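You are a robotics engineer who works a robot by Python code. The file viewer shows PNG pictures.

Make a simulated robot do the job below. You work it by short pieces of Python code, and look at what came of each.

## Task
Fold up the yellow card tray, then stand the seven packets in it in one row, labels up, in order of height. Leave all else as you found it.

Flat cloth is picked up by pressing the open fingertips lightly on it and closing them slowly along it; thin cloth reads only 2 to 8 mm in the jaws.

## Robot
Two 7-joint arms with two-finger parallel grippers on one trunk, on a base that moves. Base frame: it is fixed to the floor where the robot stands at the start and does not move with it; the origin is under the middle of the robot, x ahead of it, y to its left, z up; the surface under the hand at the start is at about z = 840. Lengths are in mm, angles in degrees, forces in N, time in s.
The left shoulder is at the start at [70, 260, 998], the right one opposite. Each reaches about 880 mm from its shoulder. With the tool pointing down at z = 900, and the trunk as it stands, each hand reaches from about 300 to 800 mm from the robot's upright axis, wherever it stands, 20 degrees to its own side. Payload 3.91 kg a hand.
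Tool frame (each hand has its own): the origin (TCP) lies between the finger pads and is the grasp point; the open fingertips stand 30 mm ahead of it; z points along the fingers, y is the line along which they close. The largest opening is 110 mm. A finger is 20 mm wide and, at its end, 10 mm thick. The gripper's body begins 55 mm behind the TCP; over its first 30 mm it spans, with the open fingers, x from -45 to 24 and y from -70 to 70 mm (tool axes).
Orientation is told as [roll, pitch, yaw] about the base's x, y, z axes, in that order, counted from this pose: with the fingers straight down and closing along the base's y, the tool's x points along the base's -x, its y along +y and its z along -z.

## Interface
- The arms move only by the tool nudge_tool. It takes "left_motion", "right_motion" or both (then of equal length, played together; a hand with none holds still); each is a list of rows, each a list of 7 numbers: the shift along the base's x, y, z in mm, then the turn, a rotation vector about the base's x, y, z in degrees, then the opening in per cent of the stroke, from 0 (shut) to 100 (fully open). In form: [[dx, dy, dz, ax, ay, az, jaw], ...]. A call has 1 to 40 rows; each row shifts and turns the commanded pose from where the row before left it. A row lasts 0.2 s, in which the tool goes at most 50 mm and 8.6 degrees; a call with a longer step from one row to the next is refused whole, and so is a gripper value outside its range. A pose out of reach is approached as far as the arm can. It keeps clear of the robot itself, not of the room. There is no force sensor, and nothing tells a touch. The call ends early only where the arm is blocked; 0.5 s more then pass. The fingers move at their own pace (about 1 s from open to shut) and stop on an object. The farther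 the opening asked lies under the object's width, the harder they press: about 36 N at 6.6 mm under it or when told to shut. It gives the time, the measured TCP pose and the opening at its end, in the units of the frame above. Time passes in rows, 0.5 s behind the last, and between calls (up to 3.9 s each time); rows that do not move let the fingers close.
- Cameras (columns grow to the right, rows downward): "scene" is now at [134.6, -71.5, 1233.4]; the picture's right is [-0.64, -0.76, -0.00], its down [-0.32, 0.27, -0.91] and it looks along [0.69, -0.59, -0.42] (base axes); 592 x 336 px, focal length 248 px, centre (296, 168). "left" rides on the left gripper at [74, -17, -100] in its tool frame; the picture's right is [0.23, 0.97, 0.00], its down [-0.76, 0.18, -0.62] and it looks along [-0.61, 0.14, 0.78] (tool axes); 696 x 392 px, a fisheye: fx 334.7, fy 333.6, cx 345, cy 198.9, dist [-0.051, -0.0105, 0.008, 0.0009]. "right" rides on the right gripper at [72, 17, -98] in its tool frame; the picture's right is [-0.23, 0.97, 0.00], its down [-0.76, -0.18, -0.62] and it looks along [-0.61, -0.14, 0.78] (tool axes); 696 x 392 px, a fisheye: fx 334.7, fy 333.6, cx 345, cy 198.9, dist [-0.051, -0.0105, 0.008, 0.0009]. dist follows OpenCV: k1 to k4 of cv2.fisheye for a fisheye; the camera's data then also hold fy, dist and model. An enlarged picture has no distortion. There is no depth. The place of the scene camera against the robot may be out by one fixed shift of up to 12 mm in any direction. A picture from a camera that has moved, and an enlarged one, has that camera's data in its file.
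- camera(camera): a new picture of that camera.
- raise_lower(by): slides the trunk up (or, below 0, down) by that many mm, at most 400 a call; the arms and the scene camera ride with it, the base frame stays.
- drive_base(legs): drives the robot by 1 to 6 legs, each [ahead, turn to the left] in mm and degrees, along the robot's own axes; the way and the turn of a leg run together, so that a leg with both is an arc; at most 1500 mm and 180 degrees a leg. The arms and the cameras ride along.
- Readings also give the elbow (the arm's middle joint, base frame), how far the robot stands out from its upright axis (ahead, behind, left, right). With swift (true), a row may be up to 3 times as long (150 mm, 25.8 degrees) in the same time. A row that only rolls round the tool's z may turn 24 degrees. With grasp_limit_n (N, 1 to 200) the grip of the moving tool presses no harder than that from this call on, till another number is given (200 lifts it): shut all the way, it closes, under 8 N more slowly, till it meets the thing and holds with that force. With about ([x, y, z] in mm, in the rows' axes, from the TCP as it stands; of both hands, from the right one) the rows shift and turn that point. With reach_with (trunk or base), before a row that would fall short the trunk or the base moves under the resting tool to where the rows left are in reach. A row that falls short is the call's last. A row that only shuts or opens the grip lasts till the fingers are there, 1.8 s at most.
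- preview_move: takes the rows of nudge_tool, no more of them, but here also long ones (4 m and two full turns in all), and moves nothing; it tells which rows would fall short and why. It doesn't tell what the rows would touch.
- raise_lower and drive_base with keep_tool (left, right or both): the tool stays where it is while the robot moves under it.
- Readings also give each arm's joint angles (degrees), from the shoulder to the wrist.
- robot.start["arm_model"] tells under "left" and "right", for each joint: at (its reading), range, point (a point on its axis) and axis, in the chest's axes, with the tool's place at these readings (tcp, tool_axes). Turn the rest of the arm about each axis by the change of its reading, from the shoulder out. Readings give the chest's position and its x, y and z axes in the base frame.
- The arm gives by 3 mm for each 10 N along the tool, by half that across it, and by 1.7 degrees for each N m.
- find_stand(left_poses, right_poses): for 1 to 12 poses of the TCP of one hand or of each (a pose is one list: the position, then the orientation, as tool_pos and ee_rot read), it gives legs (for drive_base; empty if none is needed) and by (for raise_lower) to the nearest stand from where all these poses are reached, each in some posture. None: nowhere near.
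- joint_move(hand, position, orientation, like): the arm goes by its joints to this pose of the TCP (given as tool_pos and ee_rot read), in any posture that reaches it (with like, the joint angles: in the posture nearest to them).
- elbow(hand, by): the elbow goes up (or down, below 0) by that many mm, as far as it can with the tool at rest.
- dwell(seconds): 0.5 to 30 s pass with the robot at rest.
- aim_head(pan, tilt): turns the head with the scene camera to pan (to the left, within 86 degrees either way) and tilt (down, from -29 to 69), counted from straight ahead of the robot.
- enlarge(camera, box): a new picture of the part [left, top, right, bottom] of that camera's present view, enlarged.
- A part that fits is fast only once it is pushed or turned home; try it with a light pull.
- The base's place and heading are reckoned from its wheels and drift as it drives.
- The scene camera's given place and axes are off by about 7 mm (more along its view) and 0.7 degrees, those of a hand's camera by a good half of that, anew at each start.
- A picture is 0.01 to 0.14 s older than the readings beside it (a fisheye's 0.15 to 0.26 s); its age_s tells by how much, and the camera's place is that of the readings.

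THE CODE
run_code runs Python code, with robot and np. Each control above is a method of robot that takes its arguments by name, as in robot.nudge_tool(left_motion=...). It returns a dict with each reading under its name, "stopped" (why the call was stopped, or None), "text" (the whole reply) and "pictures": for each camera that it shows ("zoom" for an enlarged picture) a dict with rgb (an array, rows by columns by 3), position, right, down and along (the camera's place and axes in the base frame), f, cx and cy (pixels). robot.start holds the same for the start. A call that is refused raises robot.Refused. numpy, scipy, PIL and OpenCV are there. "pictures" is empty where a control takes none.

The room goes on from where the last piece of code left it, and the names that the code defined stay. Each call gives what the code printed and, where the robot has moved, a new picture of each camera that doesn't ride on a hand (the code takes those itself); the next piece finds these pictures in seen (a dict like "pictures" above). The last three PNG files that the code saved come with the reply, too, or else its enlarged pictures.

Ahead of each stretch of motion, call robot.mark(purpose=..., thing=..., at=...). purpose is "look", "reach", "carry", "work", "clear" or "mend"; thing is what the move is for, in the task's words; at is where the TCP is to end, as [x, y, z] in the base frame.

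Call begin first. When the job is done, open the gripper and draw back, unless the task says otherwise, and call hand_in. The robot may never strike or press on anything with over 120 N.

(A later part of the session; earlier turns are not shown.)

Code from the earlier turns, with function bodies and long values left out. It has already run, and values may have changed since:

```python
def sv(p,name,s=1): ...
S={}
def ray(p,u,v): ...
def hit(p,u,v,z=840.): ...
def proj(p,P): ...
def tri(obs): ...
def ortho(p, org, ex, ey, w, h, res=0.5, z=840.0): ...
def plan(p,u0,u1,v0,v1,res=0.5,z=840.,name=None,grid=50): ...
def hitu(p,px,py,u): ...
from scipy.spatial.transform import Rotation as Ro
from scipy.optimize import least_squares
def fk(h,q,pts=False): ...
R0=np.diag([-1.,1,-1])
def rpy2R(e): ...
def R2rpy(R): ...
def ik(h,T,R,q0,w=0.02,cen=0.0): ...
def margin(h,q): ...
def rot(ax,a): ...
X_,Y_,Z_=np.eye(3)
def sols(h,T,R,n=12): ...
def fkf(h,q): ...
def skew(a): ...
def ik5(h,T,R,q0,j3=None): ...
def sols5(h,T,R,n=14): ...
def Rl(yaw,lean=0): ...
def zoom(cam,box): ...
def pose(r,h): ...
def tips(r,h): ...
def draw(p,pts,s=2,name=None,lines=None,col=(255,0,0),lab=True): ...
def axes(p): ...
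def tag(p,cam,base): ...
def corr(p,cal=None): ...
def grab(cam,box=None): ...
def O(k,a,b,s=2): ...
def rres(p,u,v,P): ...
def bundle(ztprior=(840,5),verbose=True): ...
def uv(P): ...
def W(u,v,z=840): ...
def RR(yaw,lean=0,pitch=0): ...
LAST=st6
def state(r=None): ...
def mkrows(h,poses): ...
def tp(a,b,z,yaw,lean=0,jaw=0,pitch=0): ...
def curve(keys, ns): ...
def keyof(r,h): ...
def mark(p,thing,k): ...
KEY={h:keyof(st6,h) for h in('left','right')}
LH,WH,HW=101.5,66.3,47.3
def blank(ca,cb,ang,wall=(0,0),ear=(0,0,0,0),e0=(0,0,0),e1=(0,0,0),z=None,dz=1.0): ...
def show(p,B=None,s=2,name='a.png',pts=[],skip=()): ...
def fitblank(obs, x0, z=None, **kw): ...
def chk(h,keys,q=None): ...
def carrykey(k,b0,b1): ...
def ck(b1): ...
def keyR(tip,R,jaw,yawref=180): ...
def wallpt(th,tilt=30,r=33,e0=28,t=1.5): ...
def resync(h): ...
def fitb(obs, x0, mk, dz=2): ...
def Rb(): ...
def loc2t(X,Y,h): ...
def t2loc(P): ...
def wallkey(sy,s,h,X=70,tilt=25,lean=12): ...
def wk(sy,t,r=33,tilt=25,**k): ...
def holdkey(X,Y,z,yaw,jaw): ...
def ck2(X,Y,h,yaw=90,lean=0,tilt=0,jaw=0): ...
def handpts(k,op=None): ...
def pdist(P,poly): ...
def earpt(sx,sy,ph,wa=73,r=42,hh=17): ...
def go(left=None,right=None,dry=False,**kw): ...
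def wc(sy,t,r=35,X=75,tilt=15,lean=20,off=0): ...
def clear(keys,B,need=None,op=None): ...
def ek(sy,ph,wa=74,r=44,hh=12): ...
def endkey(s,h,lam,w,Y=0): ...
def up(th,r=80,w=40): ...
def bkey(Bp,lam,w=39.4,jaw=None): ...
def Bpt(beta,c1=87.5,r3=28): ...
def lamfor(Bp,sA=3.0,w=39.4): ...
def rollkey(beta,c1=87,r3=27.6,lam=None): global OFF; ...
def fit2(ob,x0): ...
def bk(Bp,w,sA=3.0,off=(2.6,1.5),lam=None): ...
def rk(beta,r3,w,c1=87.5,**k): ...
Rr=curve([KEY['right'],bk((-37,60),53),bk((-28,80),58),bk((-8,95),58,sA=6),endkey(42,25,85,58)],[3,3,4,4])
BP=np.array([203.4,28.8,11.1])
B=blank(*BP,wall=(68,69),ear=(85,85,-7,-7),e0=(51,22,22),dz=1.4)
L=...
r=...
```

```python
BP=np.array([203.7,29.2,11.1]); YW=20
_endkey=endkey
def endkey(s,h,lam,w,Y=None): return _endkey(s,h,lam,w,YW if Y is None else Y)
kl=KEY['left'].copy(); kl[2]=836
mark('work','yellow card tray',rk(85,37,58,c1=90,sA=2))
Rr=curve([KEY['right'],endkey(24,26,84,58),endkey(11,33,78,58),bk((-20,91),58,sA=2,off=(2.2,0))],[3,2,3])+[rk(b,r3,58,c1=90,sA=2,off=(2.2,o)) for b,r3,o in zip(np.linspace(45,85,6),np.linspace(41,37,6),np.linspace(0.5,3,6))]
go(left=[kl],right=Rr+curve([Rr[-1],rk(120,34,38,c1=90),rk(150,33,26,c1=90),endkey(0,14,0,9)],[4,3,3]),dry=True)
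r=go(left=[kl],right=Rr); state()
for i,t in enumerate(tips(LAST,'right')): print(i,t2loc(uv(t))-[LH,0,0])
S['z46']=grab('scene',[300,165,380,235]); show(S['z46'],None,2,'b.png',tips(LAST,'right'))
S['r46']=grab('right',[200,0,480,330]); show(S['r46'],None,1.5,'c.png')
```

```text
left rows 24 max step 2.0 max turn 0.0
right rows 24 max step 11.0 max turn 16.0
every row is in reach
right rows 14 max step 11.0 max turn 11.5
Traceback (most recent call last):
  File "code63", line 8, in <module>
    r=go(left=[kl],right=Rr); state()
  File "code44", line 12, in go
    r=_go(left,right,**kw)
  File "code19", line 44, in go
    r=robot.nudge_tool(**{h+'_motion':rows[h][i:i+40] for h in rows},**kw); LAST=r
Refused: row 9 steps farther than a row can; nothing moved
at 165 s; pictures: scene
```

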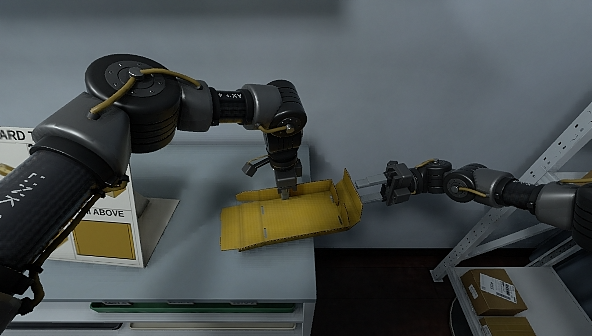

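```python
_go2=go
def k7(k): return np.array(list(k)+[0]*(7-len(k)),float)
def go(left=None,right=None,dry=False,**kw):
    K={h:[k7(k) for k in ks] for h,ks in(('left',left),('right',right)) if ks is not None}
    n=max(len(v) for v in K.values()); out={h:[] for h in K}
    for h in K: K[h]=[KEY[h]]+K[h]+[K[h][-1]]*(n-len(K[h]))
    for i in range(n):
        m=1
        for h in K:
            a,b=tp(*K[h][i]),tp(*K[h][i+1])
            m=max(m,int(np.ceil(np.linalg.norm(b[0]-a[0])/47)),int(np.ceil(np.degrees(Ro.from_matrix(b[1]@a[1].T).magnitude())/8.3)))
        for h in K: out[h]+=[K[h][i]+(K[h][i+1]-K[h][i])*(j+1)/m for j in range(m)]
    return _go2(out.get('left'),out.get('right'),dry,**kw)
r=go(left=[kl],right=Rr); state()
for i,t in enumerate(tips(LAST,'right')): print(i,t2loc(uv(t))-[LH,0,0])
S['z46']=grab('scene',[300,165,380,235]); show(S['z46'],None,2,'b.png',tips(LAST,'right'))
S['r46']=grab('right',[200,0,480,330]); show(S['r46'],None,1.5,'c.png')
```

```text
left: tip [261.4  72.3 844.9] yaw/pitch/lean [-78.8  -0.1  -0.1] err [-1.3  1.3  8.9] rerr [-0.1 -0.1  0.1] open 1.9 q [97, -5, -116, 67, -67, 17, 84] elbow [ 128.  255. 1213.]
right: tip [239.4 -48.  882. ] yaw/pitch/lean [-171.8    7.6   42. ] err [ 0.7 -2.6  4.4] rerr [0.1 0.1 0.1] open 59.2 q [99, 31, -126, 90, -22, 33, -28] elbow [  99. -376. 1219.]
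t 168.1 chest [-316.4   50.6 1184. ] stopped None
0 [-40.7  10.1  60.1]
1 [-40.7  30.1  60. ]
2 [ 2.9 10.1 20. ]
3 [ 2.9 30.1 20. ]
at 168 s; pictures: scene, b.png, c.png
```

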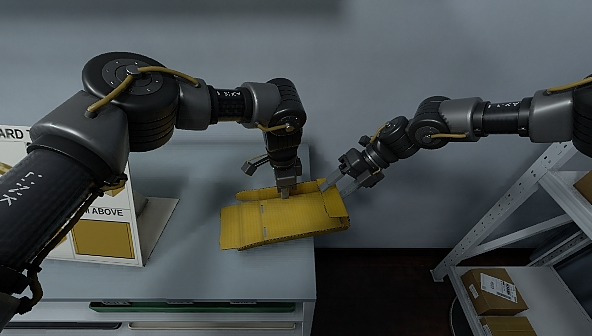

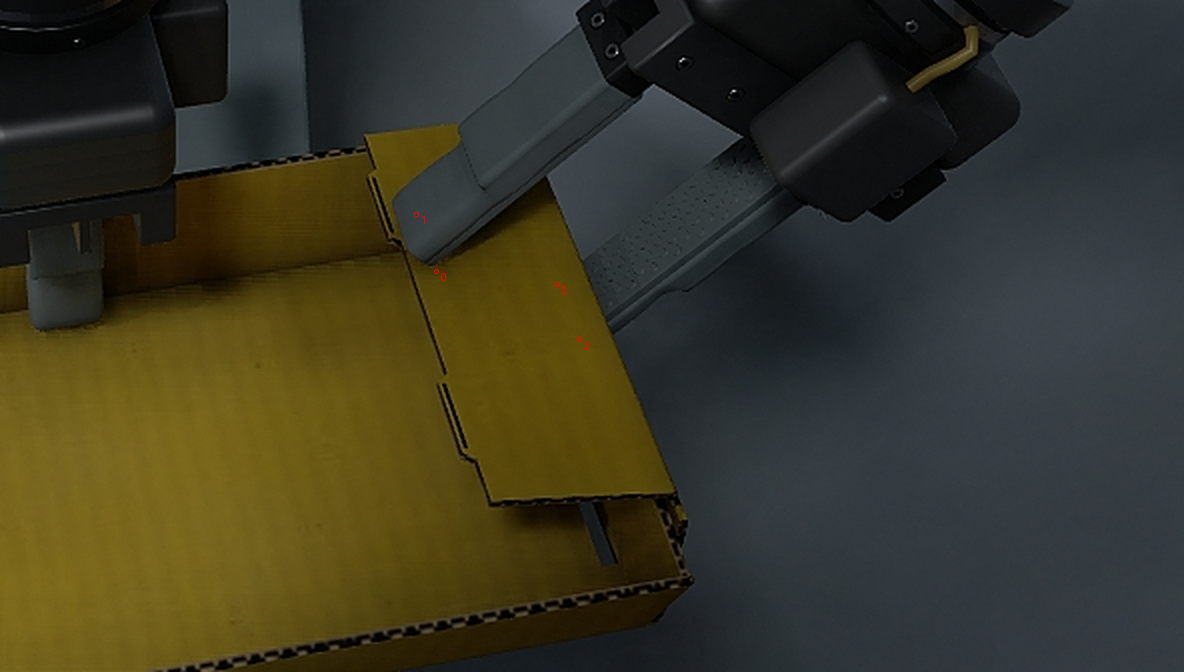

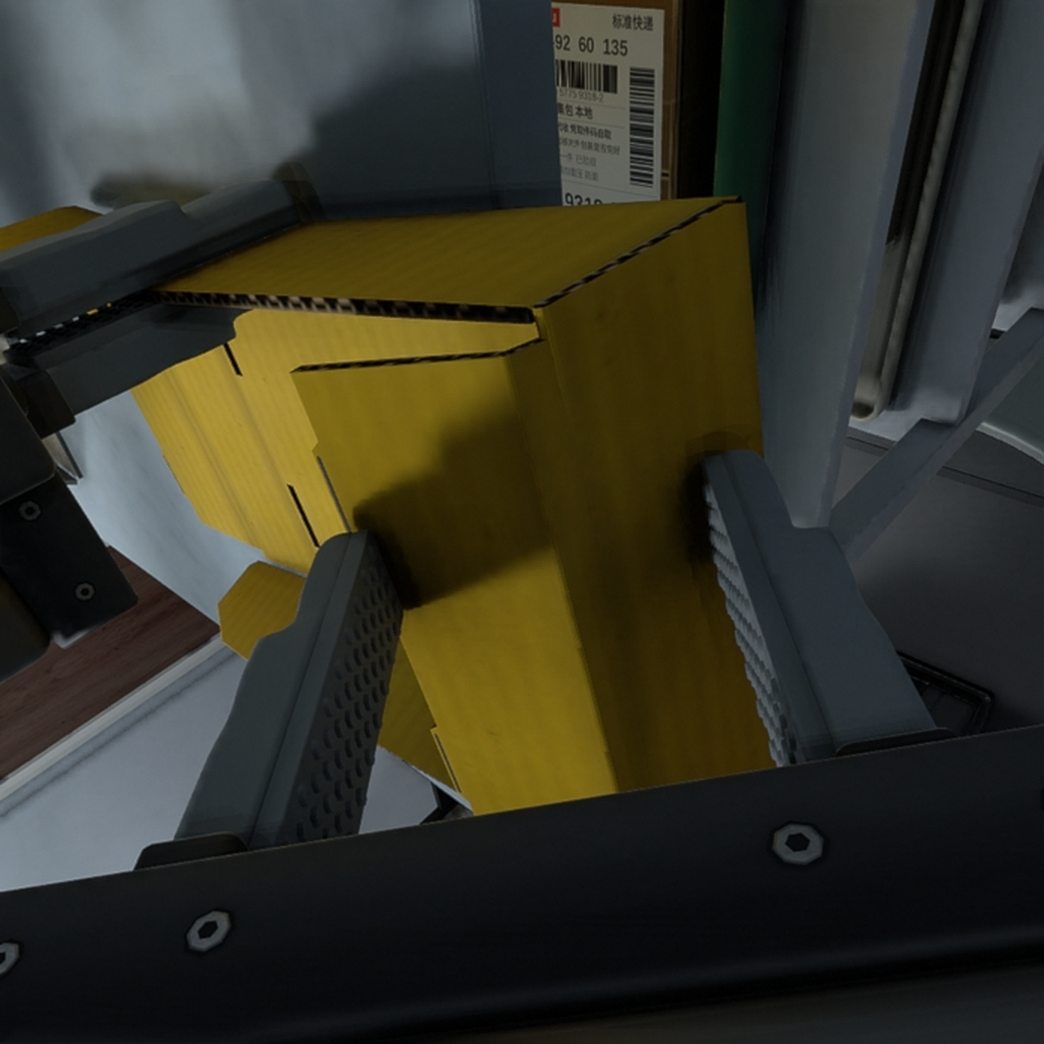

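```python
mark('work','yellow card tray',rk(130,32,34,c1=89))
ks=[rk(b,r3,w,c1=89,sA=2.2,off=(2.8,4.5)) for b,r3,w in [(93,36,52),(102,35,47),(111,34,42.5),(120,33,38.5),(130,32,34.5)]]
print([np.round(k,1).tolist() for k in ks])
r=go(right=ks); state()
for i,t in enumerate(tips(LAST,'right')): print(i,t2loc(uv(t))-[LH,0,0])
S['z47']=grab('scene',[300,165,380,235]); show(S['z47'],None,2,'b.png',tips(LAST,'right'))
S['r47']=grab('right',[200,0,480,330]); show(S['r47'],None,1.5,'c.png')
```

```text
[[238.7, -45.5, 875.4, 188.9, 36.3, 47.3, 6.6], [238.8, -46.0, 873.3, 189.6, 29.8, 42.7, 5.6], [239.0, -47.0, 871.0, 190.1, 24.0, 38.6, 4.6], [239.3, -48.3, 868.2, 190.4, 20.1, 35.0, 3.9], [239.6, -50.0, 864.4, 190.5, 19.0, 31.4, 3.7]]
left: tip [262.1  72.4 844.5] yaw/pitch/lean [-78.6  -0.4   0.2] err [-0.8  1.4  8.5] rerr [ 0.2 -0.4  0.3] open 1.9 q [96, -6, -117, 66, -67, 16, 84] elbow [ 125.  255. 1214.]
right: tip [241.  -51.3 880.9] yaw/pitch/lean [-169.2    3.4   19.3] err [ 1.3 -1.5 16.5] rerr [ 0.3 -0.3  0.2] open 40.7 q [105, 20, -126, 92, -41, 22, -24] elbow [ 114. -313. 1267.]
t 170.0 chest [-319.7   51.3 1187.2] stopped None
0 [-34.4  11.   45.7]
1 [-34.5  31.   45.8]
2 [ 3.9 11.3 32. ]
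3 [ 3.8 31.3 32.2]
at 170 s; pictures: scene, b.png, c.png
```

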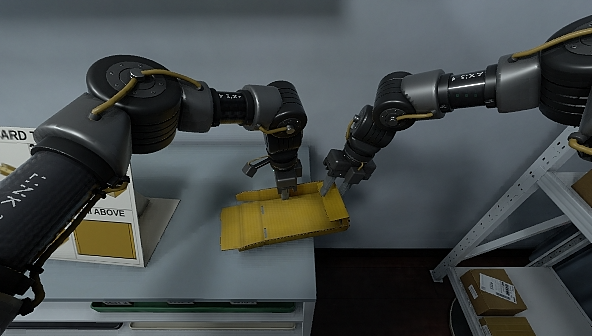

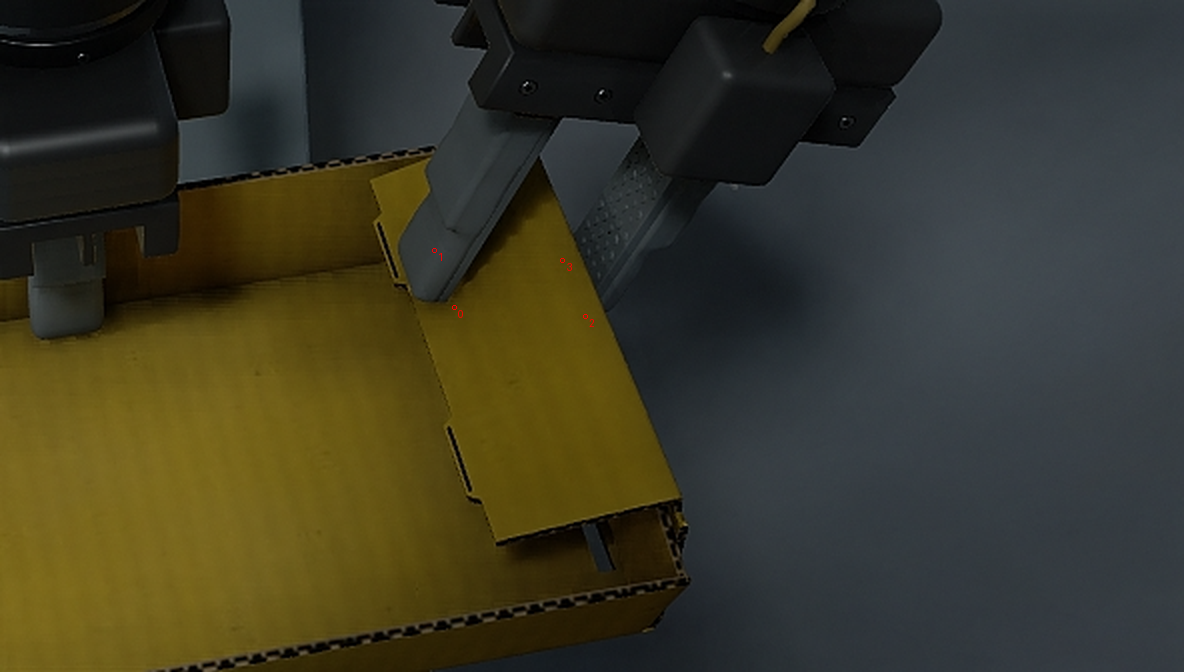

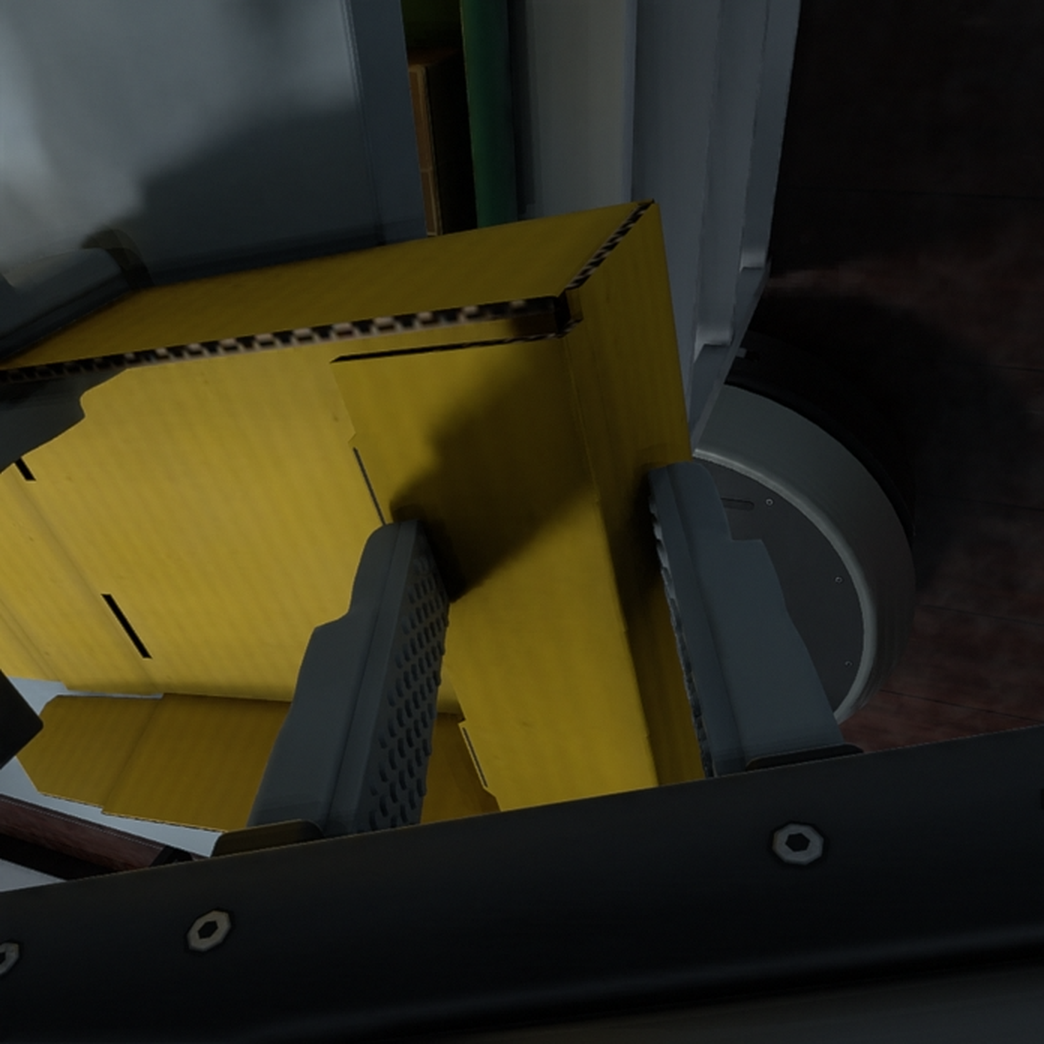

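```python
S['z47b']=grab('scene',[328,205,358,235]); show(S['z47b'],None,2,'a.png')
z=S['z47']
ob=[(z,497/2,543/2,'end02',3),(z,371/2,180/2,'end02',2),(z,686/2,580/2,'wall0',2),(z,683/2,520/2,'end00',3),(z,679/2,498/2,'end01',3),(z,650/2,629/2,'floor',1),(z,596/2,572/2,'slot1-1',3)]
def f(y):
    B=blank(y[0],y[1],11.1,wall=(y[2],90),e0=y[3:6],dz=1.4); return np.concatenate([rres(corr(p),u,v,B[k][i]) for p,u,v,k,i in ob])
s=least_squares(f,[203.7,29.2,74,90,50,50]); y=s.x; print(y,np.abs(s.fun).max())
B=blank(y[0],y[1],11.1,wall=(y[2],90),ear=(90,90,-7,-7),e0=y[3:6],dz=1.4)
show(S['z47b'],B,2,'b.png')
S['r47b']=grab('right',[320,70,400,150]); show(S['r47b'],None,1.5,'c.png')
```

```text
[203.9  29.5  72.4  87.8   7.6  98.4] 0.7448509848869662
at 170 s; pictures: a.png, b.png, c.png
```

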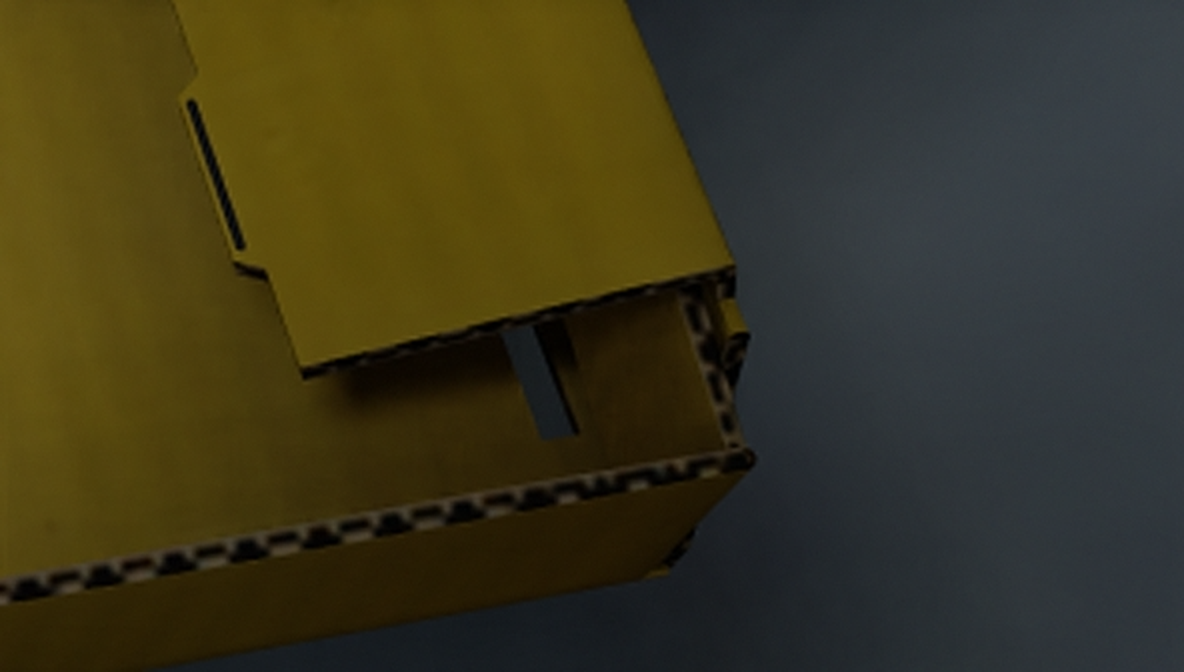

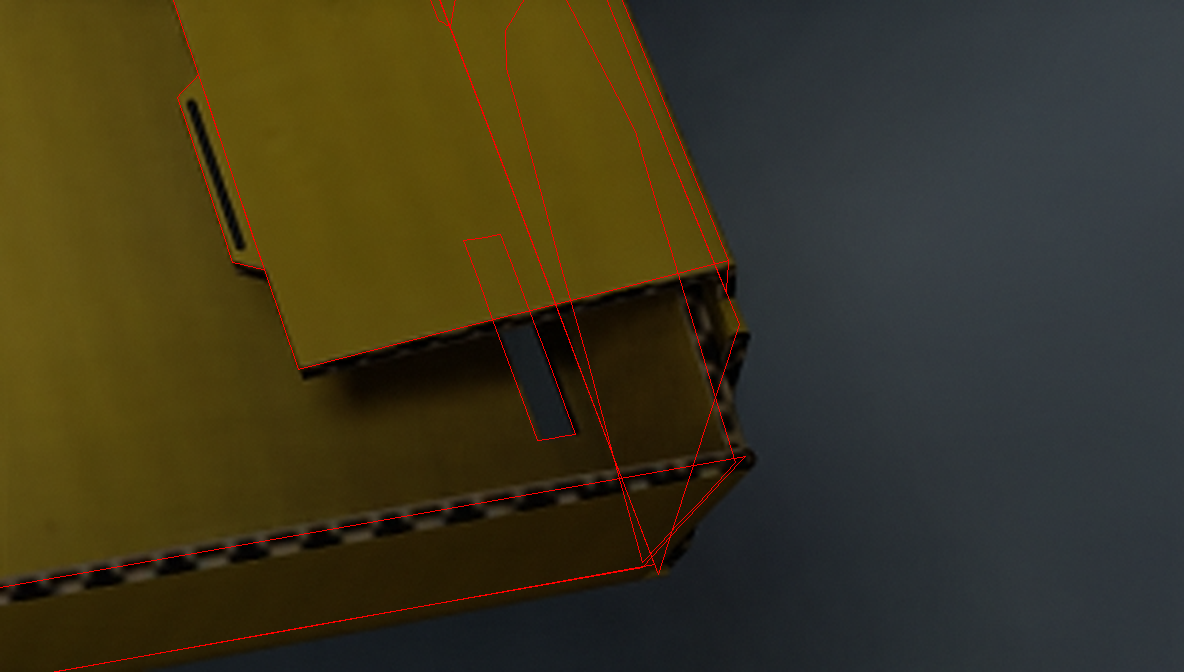

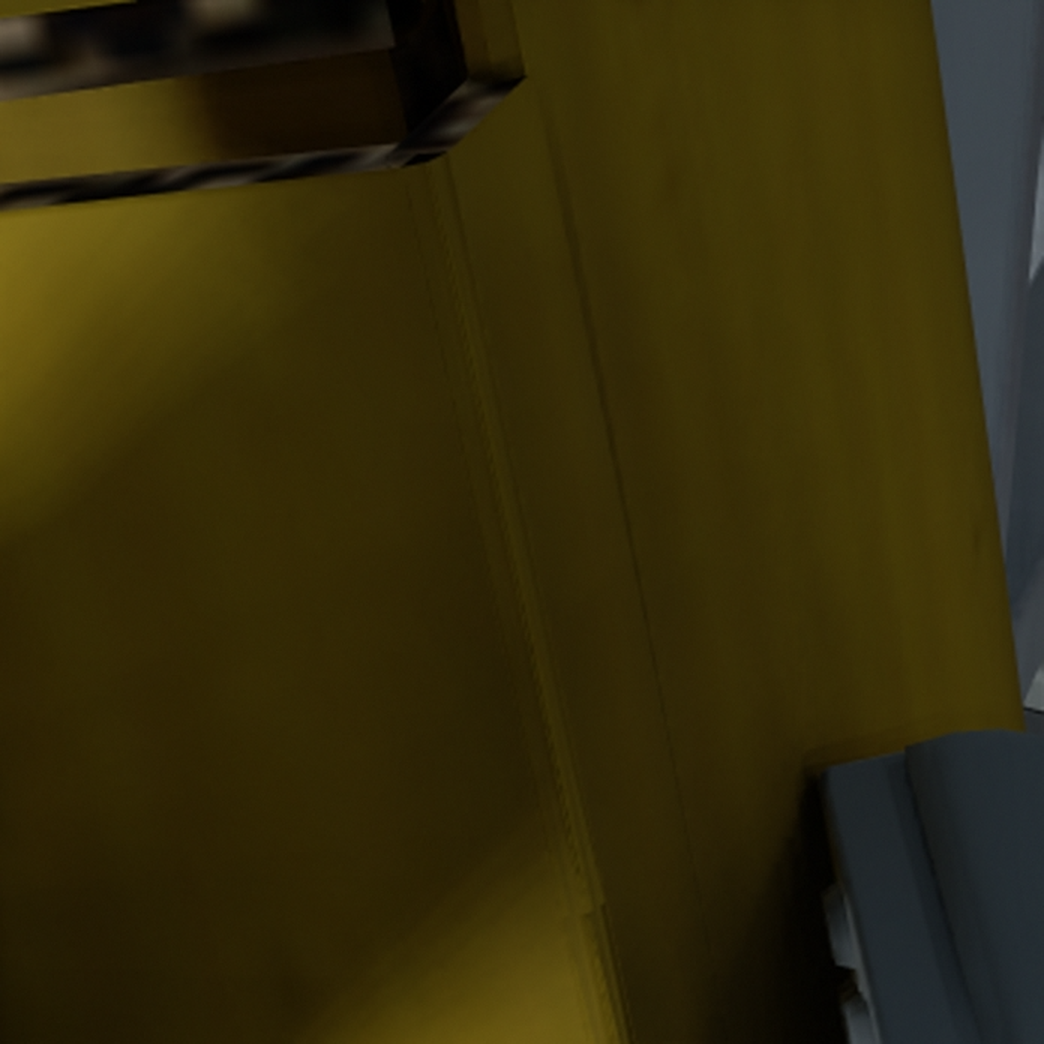

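```python
def ckey(s,Y,hA,lam,w,psi=50,e=-3,sy=-1):
    # outer pad's tip edge touches the point (s,Y,hA); e: its middle's offset along the edge
    p=np.radians(psi); a=np.radians(lam); o=np.array([np.cos(p),sy*np.sin(p),0]); t=np.array([np.sin(p),-sy*np.cos(p),0])
    c=np.array([LH+s,Y,hA])+t*e+w/2*(-np.cos(a)*o+np.sin(a)*Z_)
    R=Rb()@rot(Z_,sy*psi)@rot(X_,lam)@rot(Z_,180)@R0
    return keyR(loc2t(*c),R,w/1.1,150)
def loctips(r=None,h='right'):
    for i,t in enumerate(tips(r or LAST,h)): print(i,t2loc(uv(t))-[LH,0,0])
mark('mend','yellow card tray',ckey(38,-68,25,45,100))
Rr=curve([KEY['right'],bk((-37,60),52),bk((-27,85),62,sA=9),endkey(40,22,66,80,Y=10),ckey(46,-40,24,54,100,psi=25),ckey(38,-68,25,45,100)],[3,4,4,4,4])
B=blank(*BP,wall=(70,90),ear=(85,88,-7,-7),e0=(51,20,50),dz=1.4)
clear(Rr[10:],B,4)
go(right=Rr+curve([Rr[-1],ckey(1.5,-67.5,26,42,100),ckey(1.5,-67.5,26,25,68),ckey(1.5,-67.5,16,0,22)],[4,4,6]),dry=True)
r=go(right=Rr); state(); loctips()
S['z48']=grab('scene',[300,155,400,245]); show(S['z48'],B,2,'b.png',tips(LAST,'right'))
S['r48']=grab('right',[150,0,550,330]); show(S['r48'],None,1.5,'c.png')
```

```text
end02:12 end02:15 end00:19 end00:18 end00:16 end00:14 end00:12 end00:10 end00:11
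right rows 34 max step 15.8 max turn 7.8
every row is in reach
left: tip [261.6  71.9 844.4] yaw/pitch/lean [-78.7   0.   -0. ] err [-1.1  0.9  8.4] rerr [0.  0.  0.2] open 1.9 q [97, -5, -116, 66, -68, 17, 84] elbow [ 128.  254. 1215.]
right: tip [184.5 -91.2 903. ] yaw/pitch/lean [150.4 -26.4  38.1] err [0.8 0.1 0.5] rerr [ 0.2 -0.1  0. ] open 100.0 q [93, 51, -112, 130, -28, -27, 11] elbow [  23. -482. 1184.]
t 174.9 chest [-315.7   50.  1183.5] stopped None
0 [-17.4 -21.5  96.4]
1 [-2.1 -8.6 96.4]
2 [ 27.9 -75.4  25.5]
3 [ 43.2 -62.6  25.5]
at 175 s; pictures: scene, b.png, c.png
```

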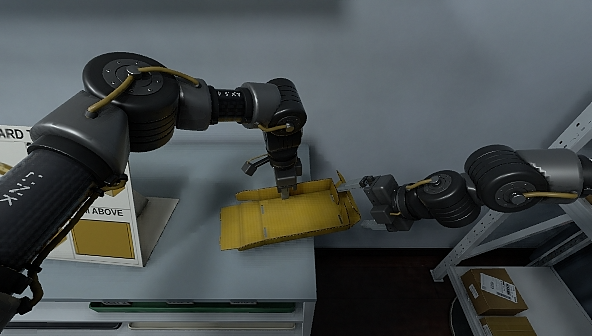

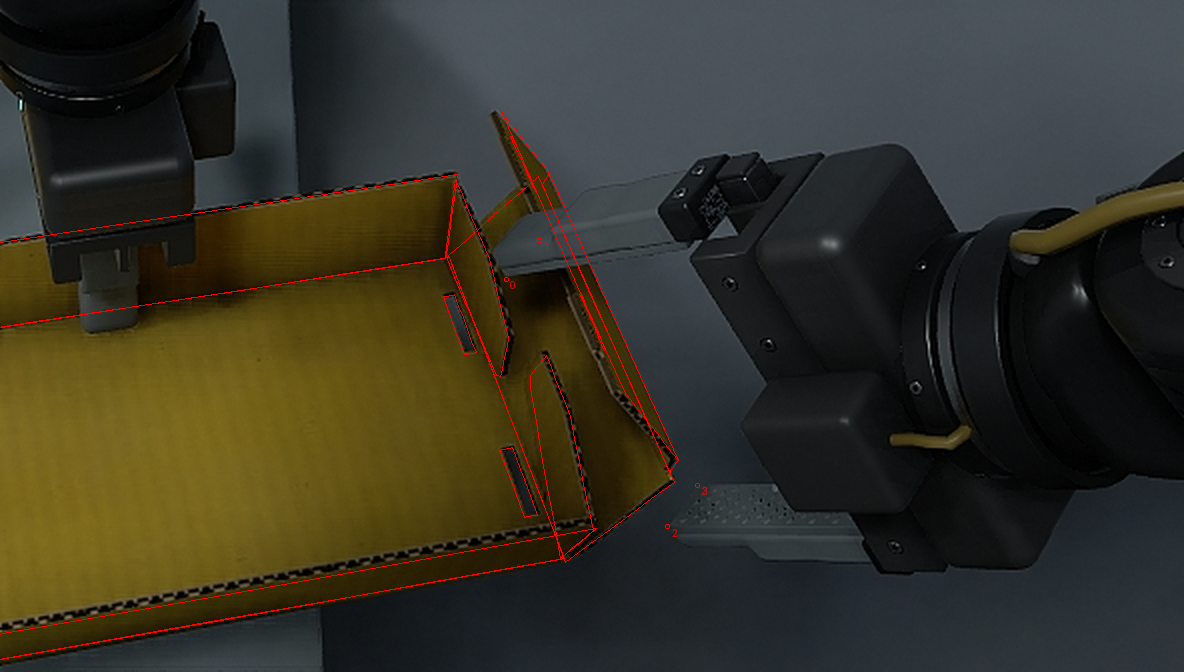

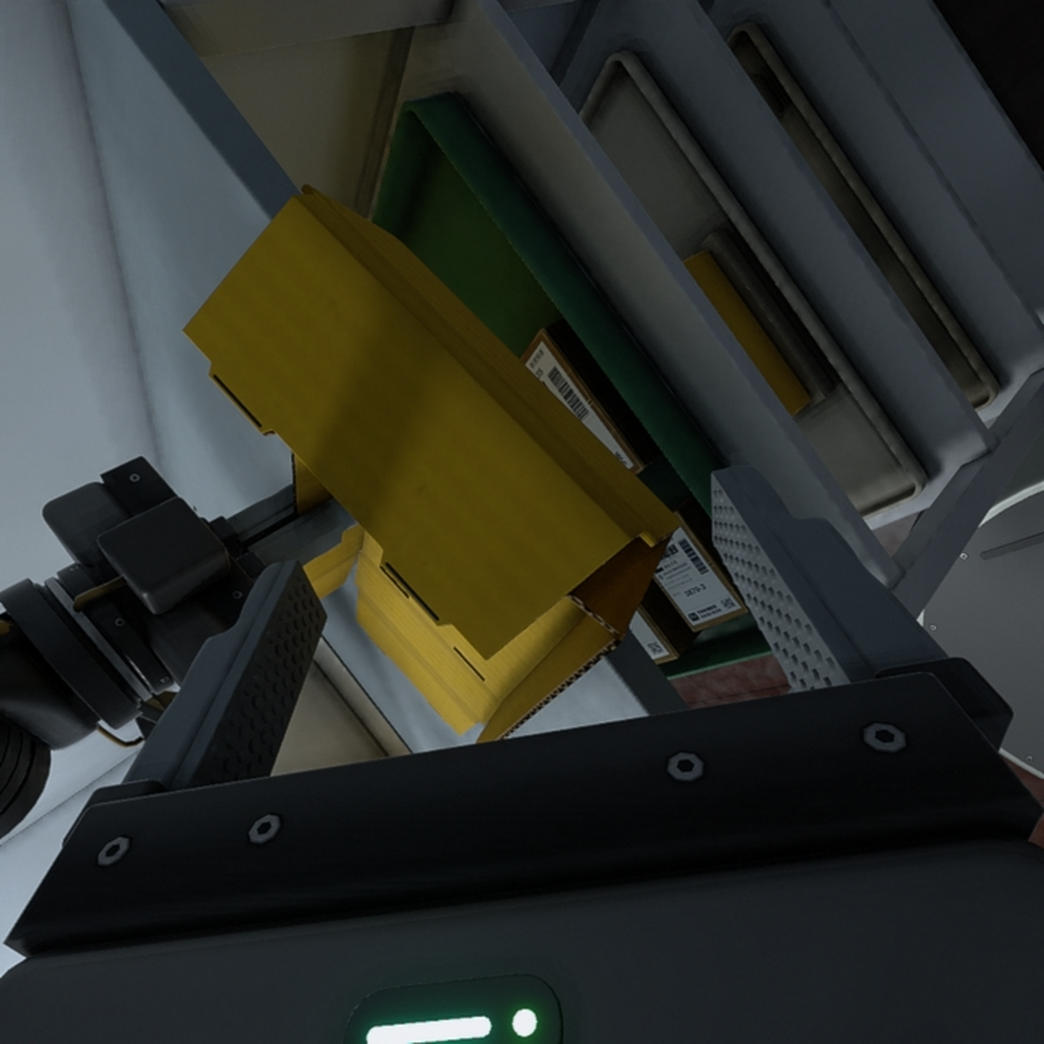

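```python
mark('work','yellow card tray',ckey(1.5,-67.5,27,40,96))
Rr=curve([KEY['right'],ckey(21,-68.5,22,45,100),ckey(9,-69,26,43,100),ckey(1.0,-67.0,27,40,96)],[3,3,3])
r=go(right=Rr); state(); loctips()
S['z49']=grab('scene',[305,165,385,240]); show(S['z49'],None,2,'b.png',tips(LAST,'right'))
S['r49']=grab('right',[300,60,500,260]); show(S['r49'],None,1.5,'c.png')
```

```text
left: tip [261.8  71.8 844.4] yaw/pitch/lean [-78.7   0.2  -0.1] err [-0.7  0.8  8.4] rerr [-0.1  0.2  0.2] open 1.9 q [97, -5, -116, 66, -67, 17, 84] elbow [ 127.  254. 1217.]
right: tip [177.7 -56.4 900.2] yaw/pitch/lean [148.  -23.4  32.5] err [-0.5 -2.5  0.6] rerr [-0.5  0.5  0. ] open 96.5 q [96, 41, -113, 130, -37, -28, 24] elbow [  67. -428. 1205.]
t 177.2 chest [-315.9   49.4 1183.5] stopped None
0 [-54.1 -19.8  88.8]
1 [-38.8  -6.9  88.7]
2 [ -6.2 -77.   27.6]
3 [  9.2 -64.2  27.6]
at 177 s; pictures: scene, b.png, c.png
```

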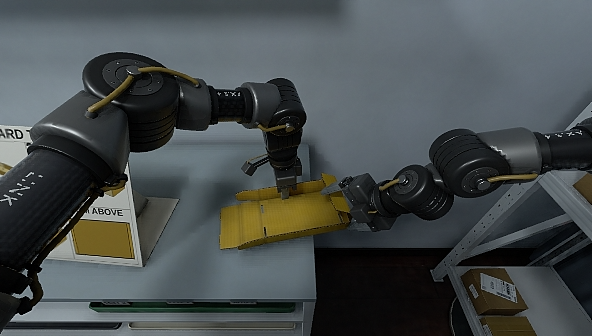

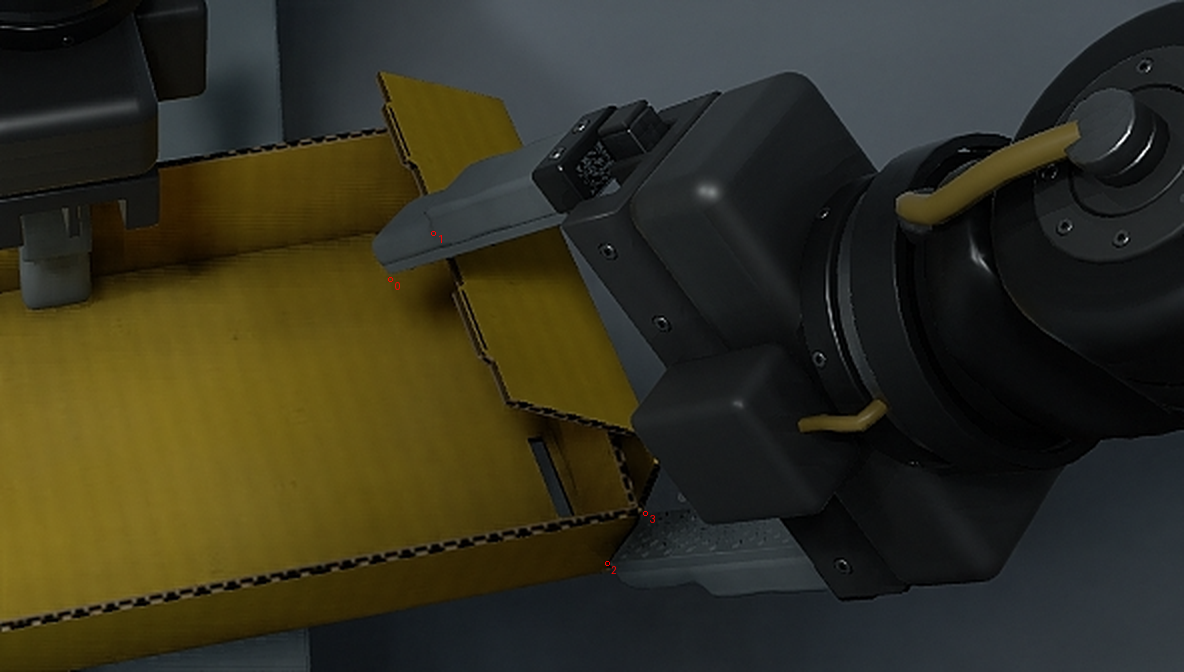

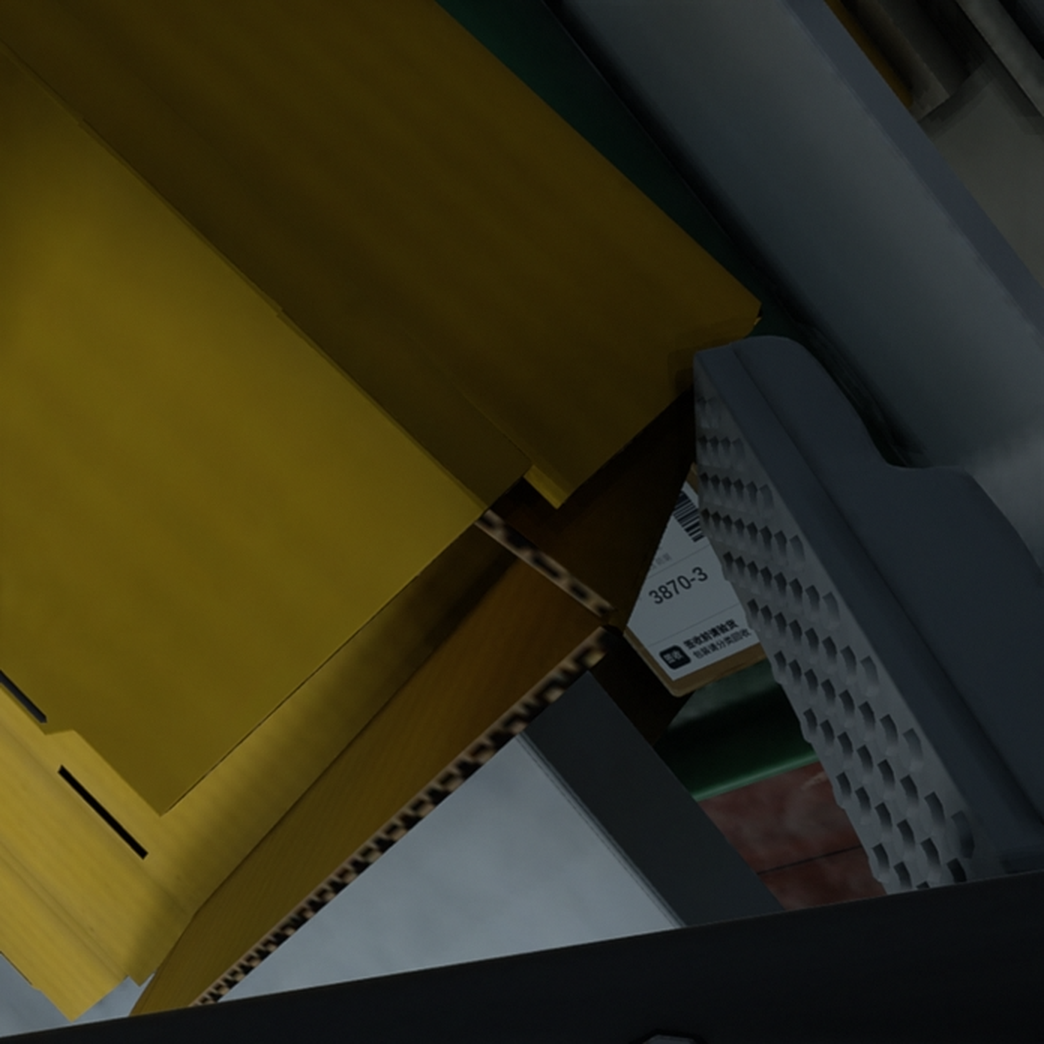

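```python
S['z49w']=grab('scene',[210,150,390,270]); z=S['z49']; w_=S['z49w']; p=S['r49']
show(w_,blank(*BP,wall=(78,90),ear=(85,88,-7,-7),e0=(82,20,52),dz=1.4),2,'a.png')
ob=[(z,509/2,403/2,'end02',3),(z,380/2,73/2,'end02',2),(z,637/2,512/2,'wall0',2),(z,656/2,461/2,'end00',3),(z,529/2,440/2,'slot1-1',0),(z,541/2,437/2,'slot1-1',1),(z,503/2,99/2,'end01',2)]
def f(y):
    B=blank(y[0],y[1],y[2],wall=(y[3],90),e0=y[4:7],dz=1.4); 
    pin=loc2t(-30,66.3,0)[:2]; a=np.radians(y[2]); c=y[:2]+np.array([66.3*np.cos(a)-30*np.sin(a),66.3*np.sin(a)+30*np.cos(a)])
    return np.concatenate([rres(corr(p),u,v,B[k][i]) for p,u,v,k,i in ob]+[(c-pin)*2])
s=least_squares(f,[203.7,29.2,12,78,82,20,50]); y=s.x; print(y,np.abs(s.fun).max())
show(w_,blank(*y[:3],wall=(y[3],90),ear=(85,88,-7,-7),e0=y[4:7],dz=1.4),2,'b.png')
```

```text
[205.1  28.1  12.4  76.5  82.7   7.4  59.9] 1.7943486513843823
at 177 s; pictures: a.png, b.png
```

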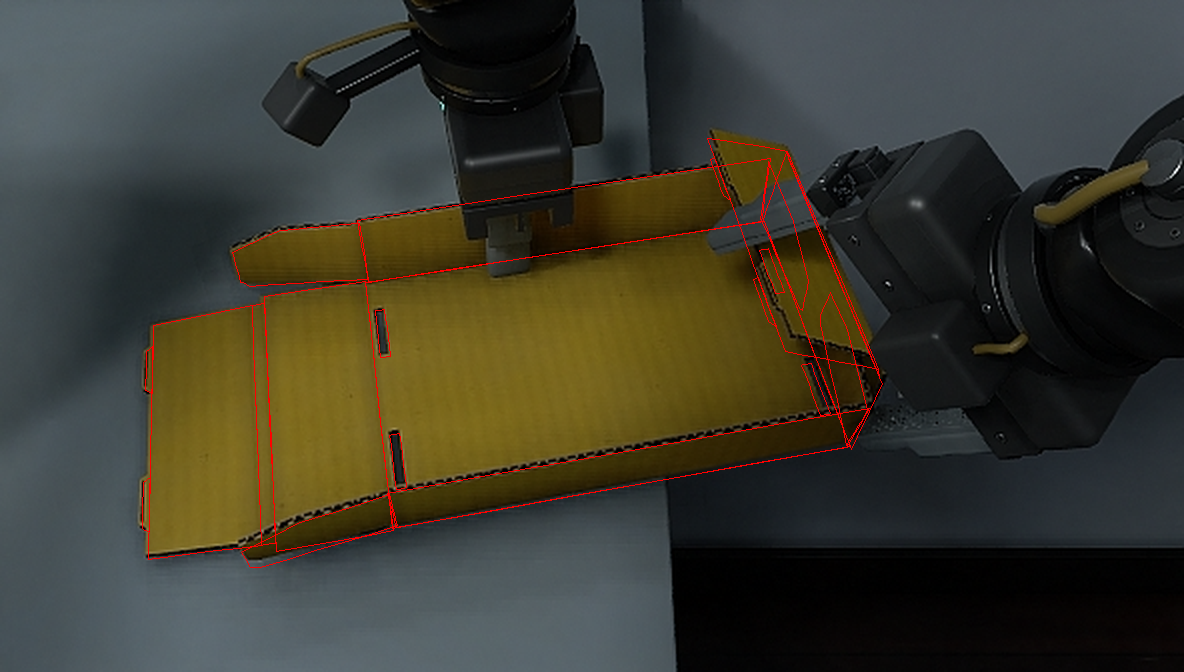

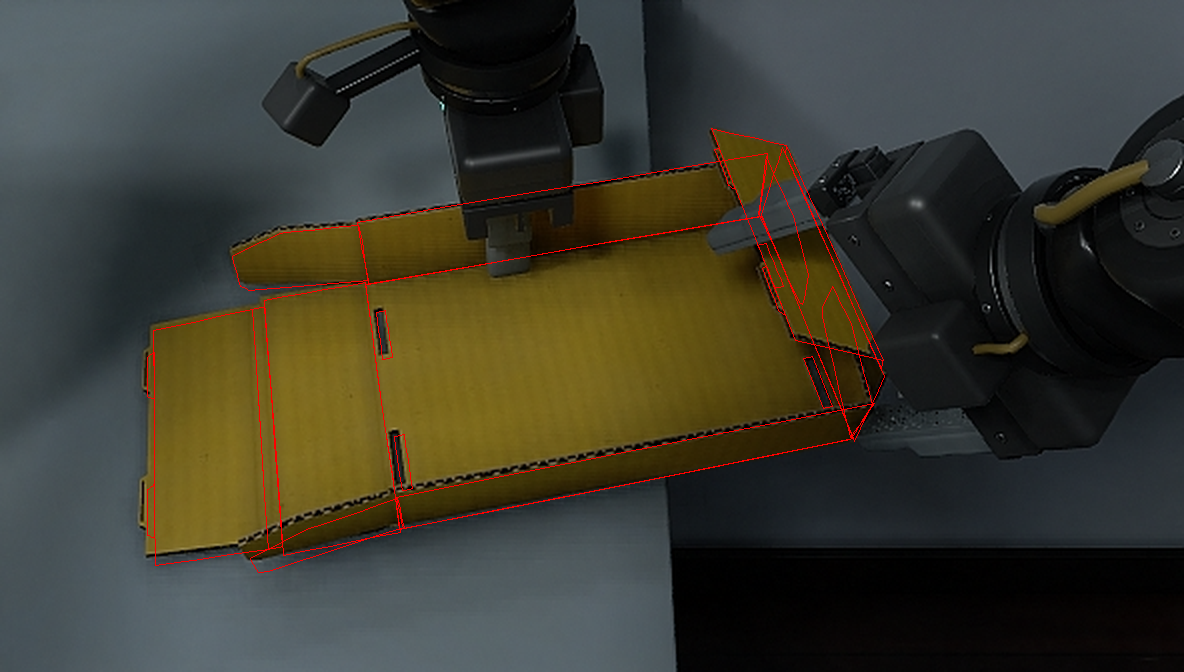

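```python
def cdk(D,H,hA,s=-2.4,Y=-67.0,**k): return ckey(s,Y,hA,np.degrees(np.arctan2(H,D)),np.hypot(D,H),**k)
mark('work','yellow card tray',cdk(59,15,25))
Rr=[cdk(*a) for a in[(70,58,27),(66,53,27),(62,48,27),(61.5,42,26.5),(61,35,26),(61,28,25.5),(60,21,25),(59,15,24.5)]]
r=go(right=Rr); state(); loctips()
S['z50']=grab('scene',[305,165,385,240]); show(S['z50'],None,2,'b.png',tips(LAST,'right'))
S['r50']=grab('right',[270,40,490,260]); show(S['r50'],None,1.5,'c.png')
```

```text
left: tip [263.3  74.1 844.3] yaw/pitch/lean [-78.6  -0.3   0.1] err [0.4 3.  8.3] rerr [ 0.1 -0.3  0.3] open 1.9 q [96, -5, -117, 66, -67, 16, 84] elbow [ 128.  254. 1216.]
right: tip [173.5 -58.  876.7] yaw/pitch/lean [141.8  -8.3  10.9] err [ 0.6 -1.7  2.7] rerr [-0.3  0.6 -0.1] open 61.9 q [104, 23, -117, 117, -55, -7, 41] elbow [ 114. -327. 1262.]
t 179.3 chest [-315.9   50.5 1186. ] stopped None
0 [-48.7 -29.7  42. ]
1 [-33.4 -16.9  41.9]
2 [-10.2 -75.9  27.4]
3 [  5.2 -63.   27.3]
at 179 s; pictures: scene, b.png, c.png
```

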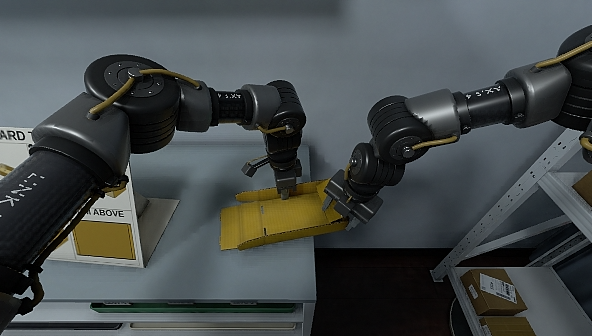

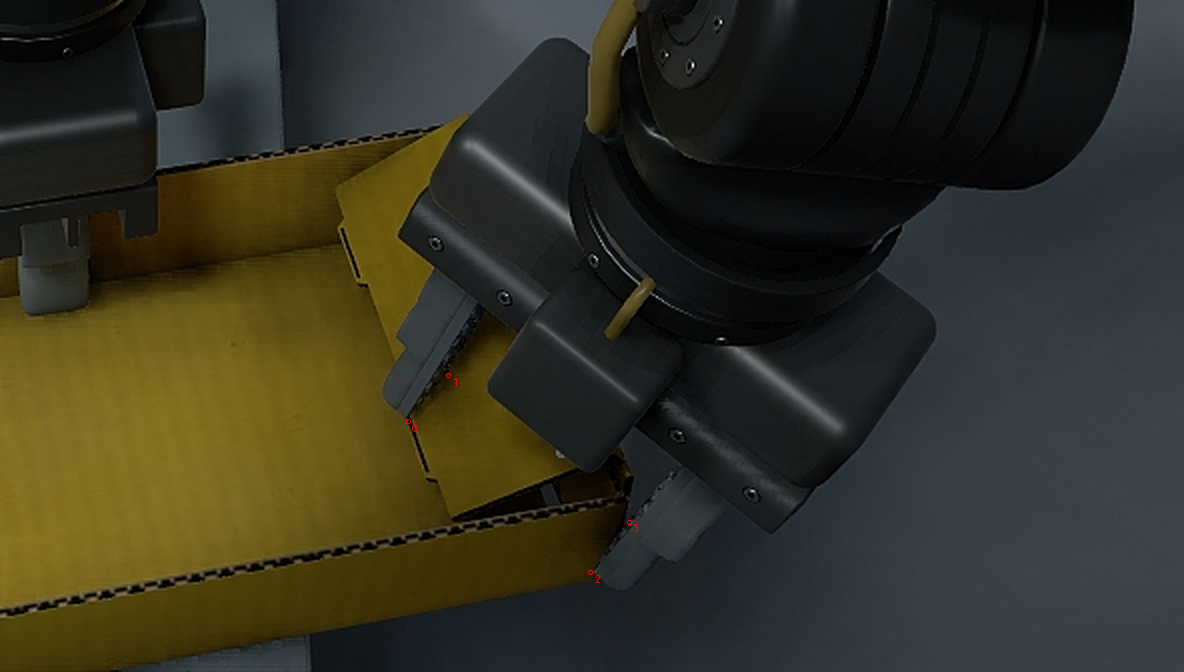

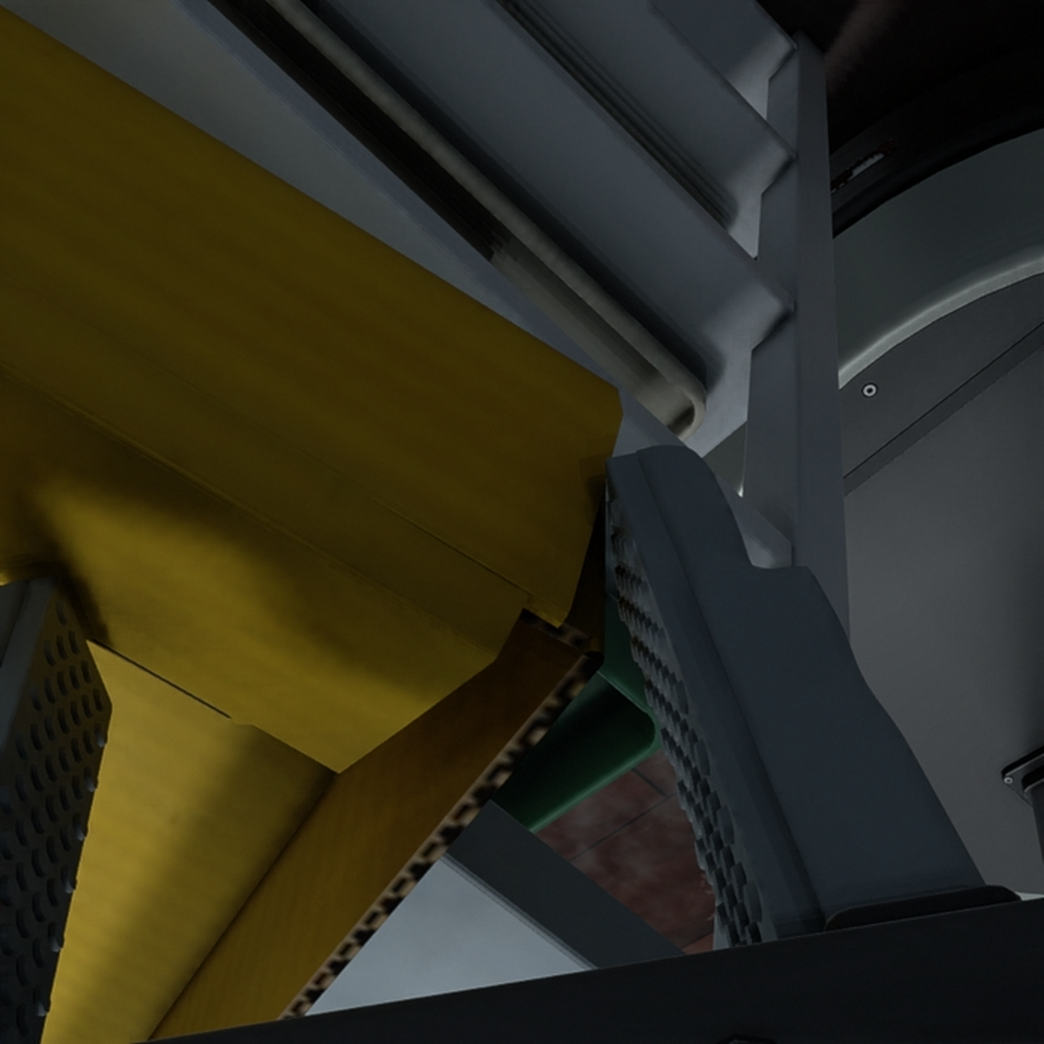

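```python
mark('work','yellow card tray',cdk(40,1,19))
Rr=[cdk(*a) for a in[(56,10,24),(52.5,6.5,23),(48.5,4,21.5),(44.5,2,20),(40,1,18.5)]]
r=go(right=Rr); state(); loctips()
S['z51']=grab('scene',[305,165,385,240]); show(S['z51'],None,2,'b.png',tips(LAST,'right'))
S['r51']=grab('right',[250,40,470,260]); show(S['r51'],None,1.5,'c.png')
```

```text
left: tip [263.5  74.4 844.4] yaw/pitch/lean [-78.5  -0.4   0.2] err [0.6 3.3 8.4] rerr [ 0.2 -0.4  0.4] open 1.9 q [96, -5, -117, 66, -67, 16, 84] elbow [ 128.  254. 1216.]
right: tip [167.3 -65.8 863.4] yaw/pitch/lean [140.8  -0.6   0.8] err [ 0.2 -2.1  2.4] rerr [-0.3  0.3 -0.3] open 41.6 q [104, 15, -119, 108, -62, 5, 41] elbow [ 126. -278. 1265.]
t 180.7 chest [-316.1   50.5 1186.1] stopped None
0 [-36.2 -44.4  21.8]
1 [-20.9 -31.6  21.8]
2 [ -9.7 -76.4  21. ]
3 [  5.7 -63.6  21. ]
at 181 s; pictures: scene, b.png, c.png
```

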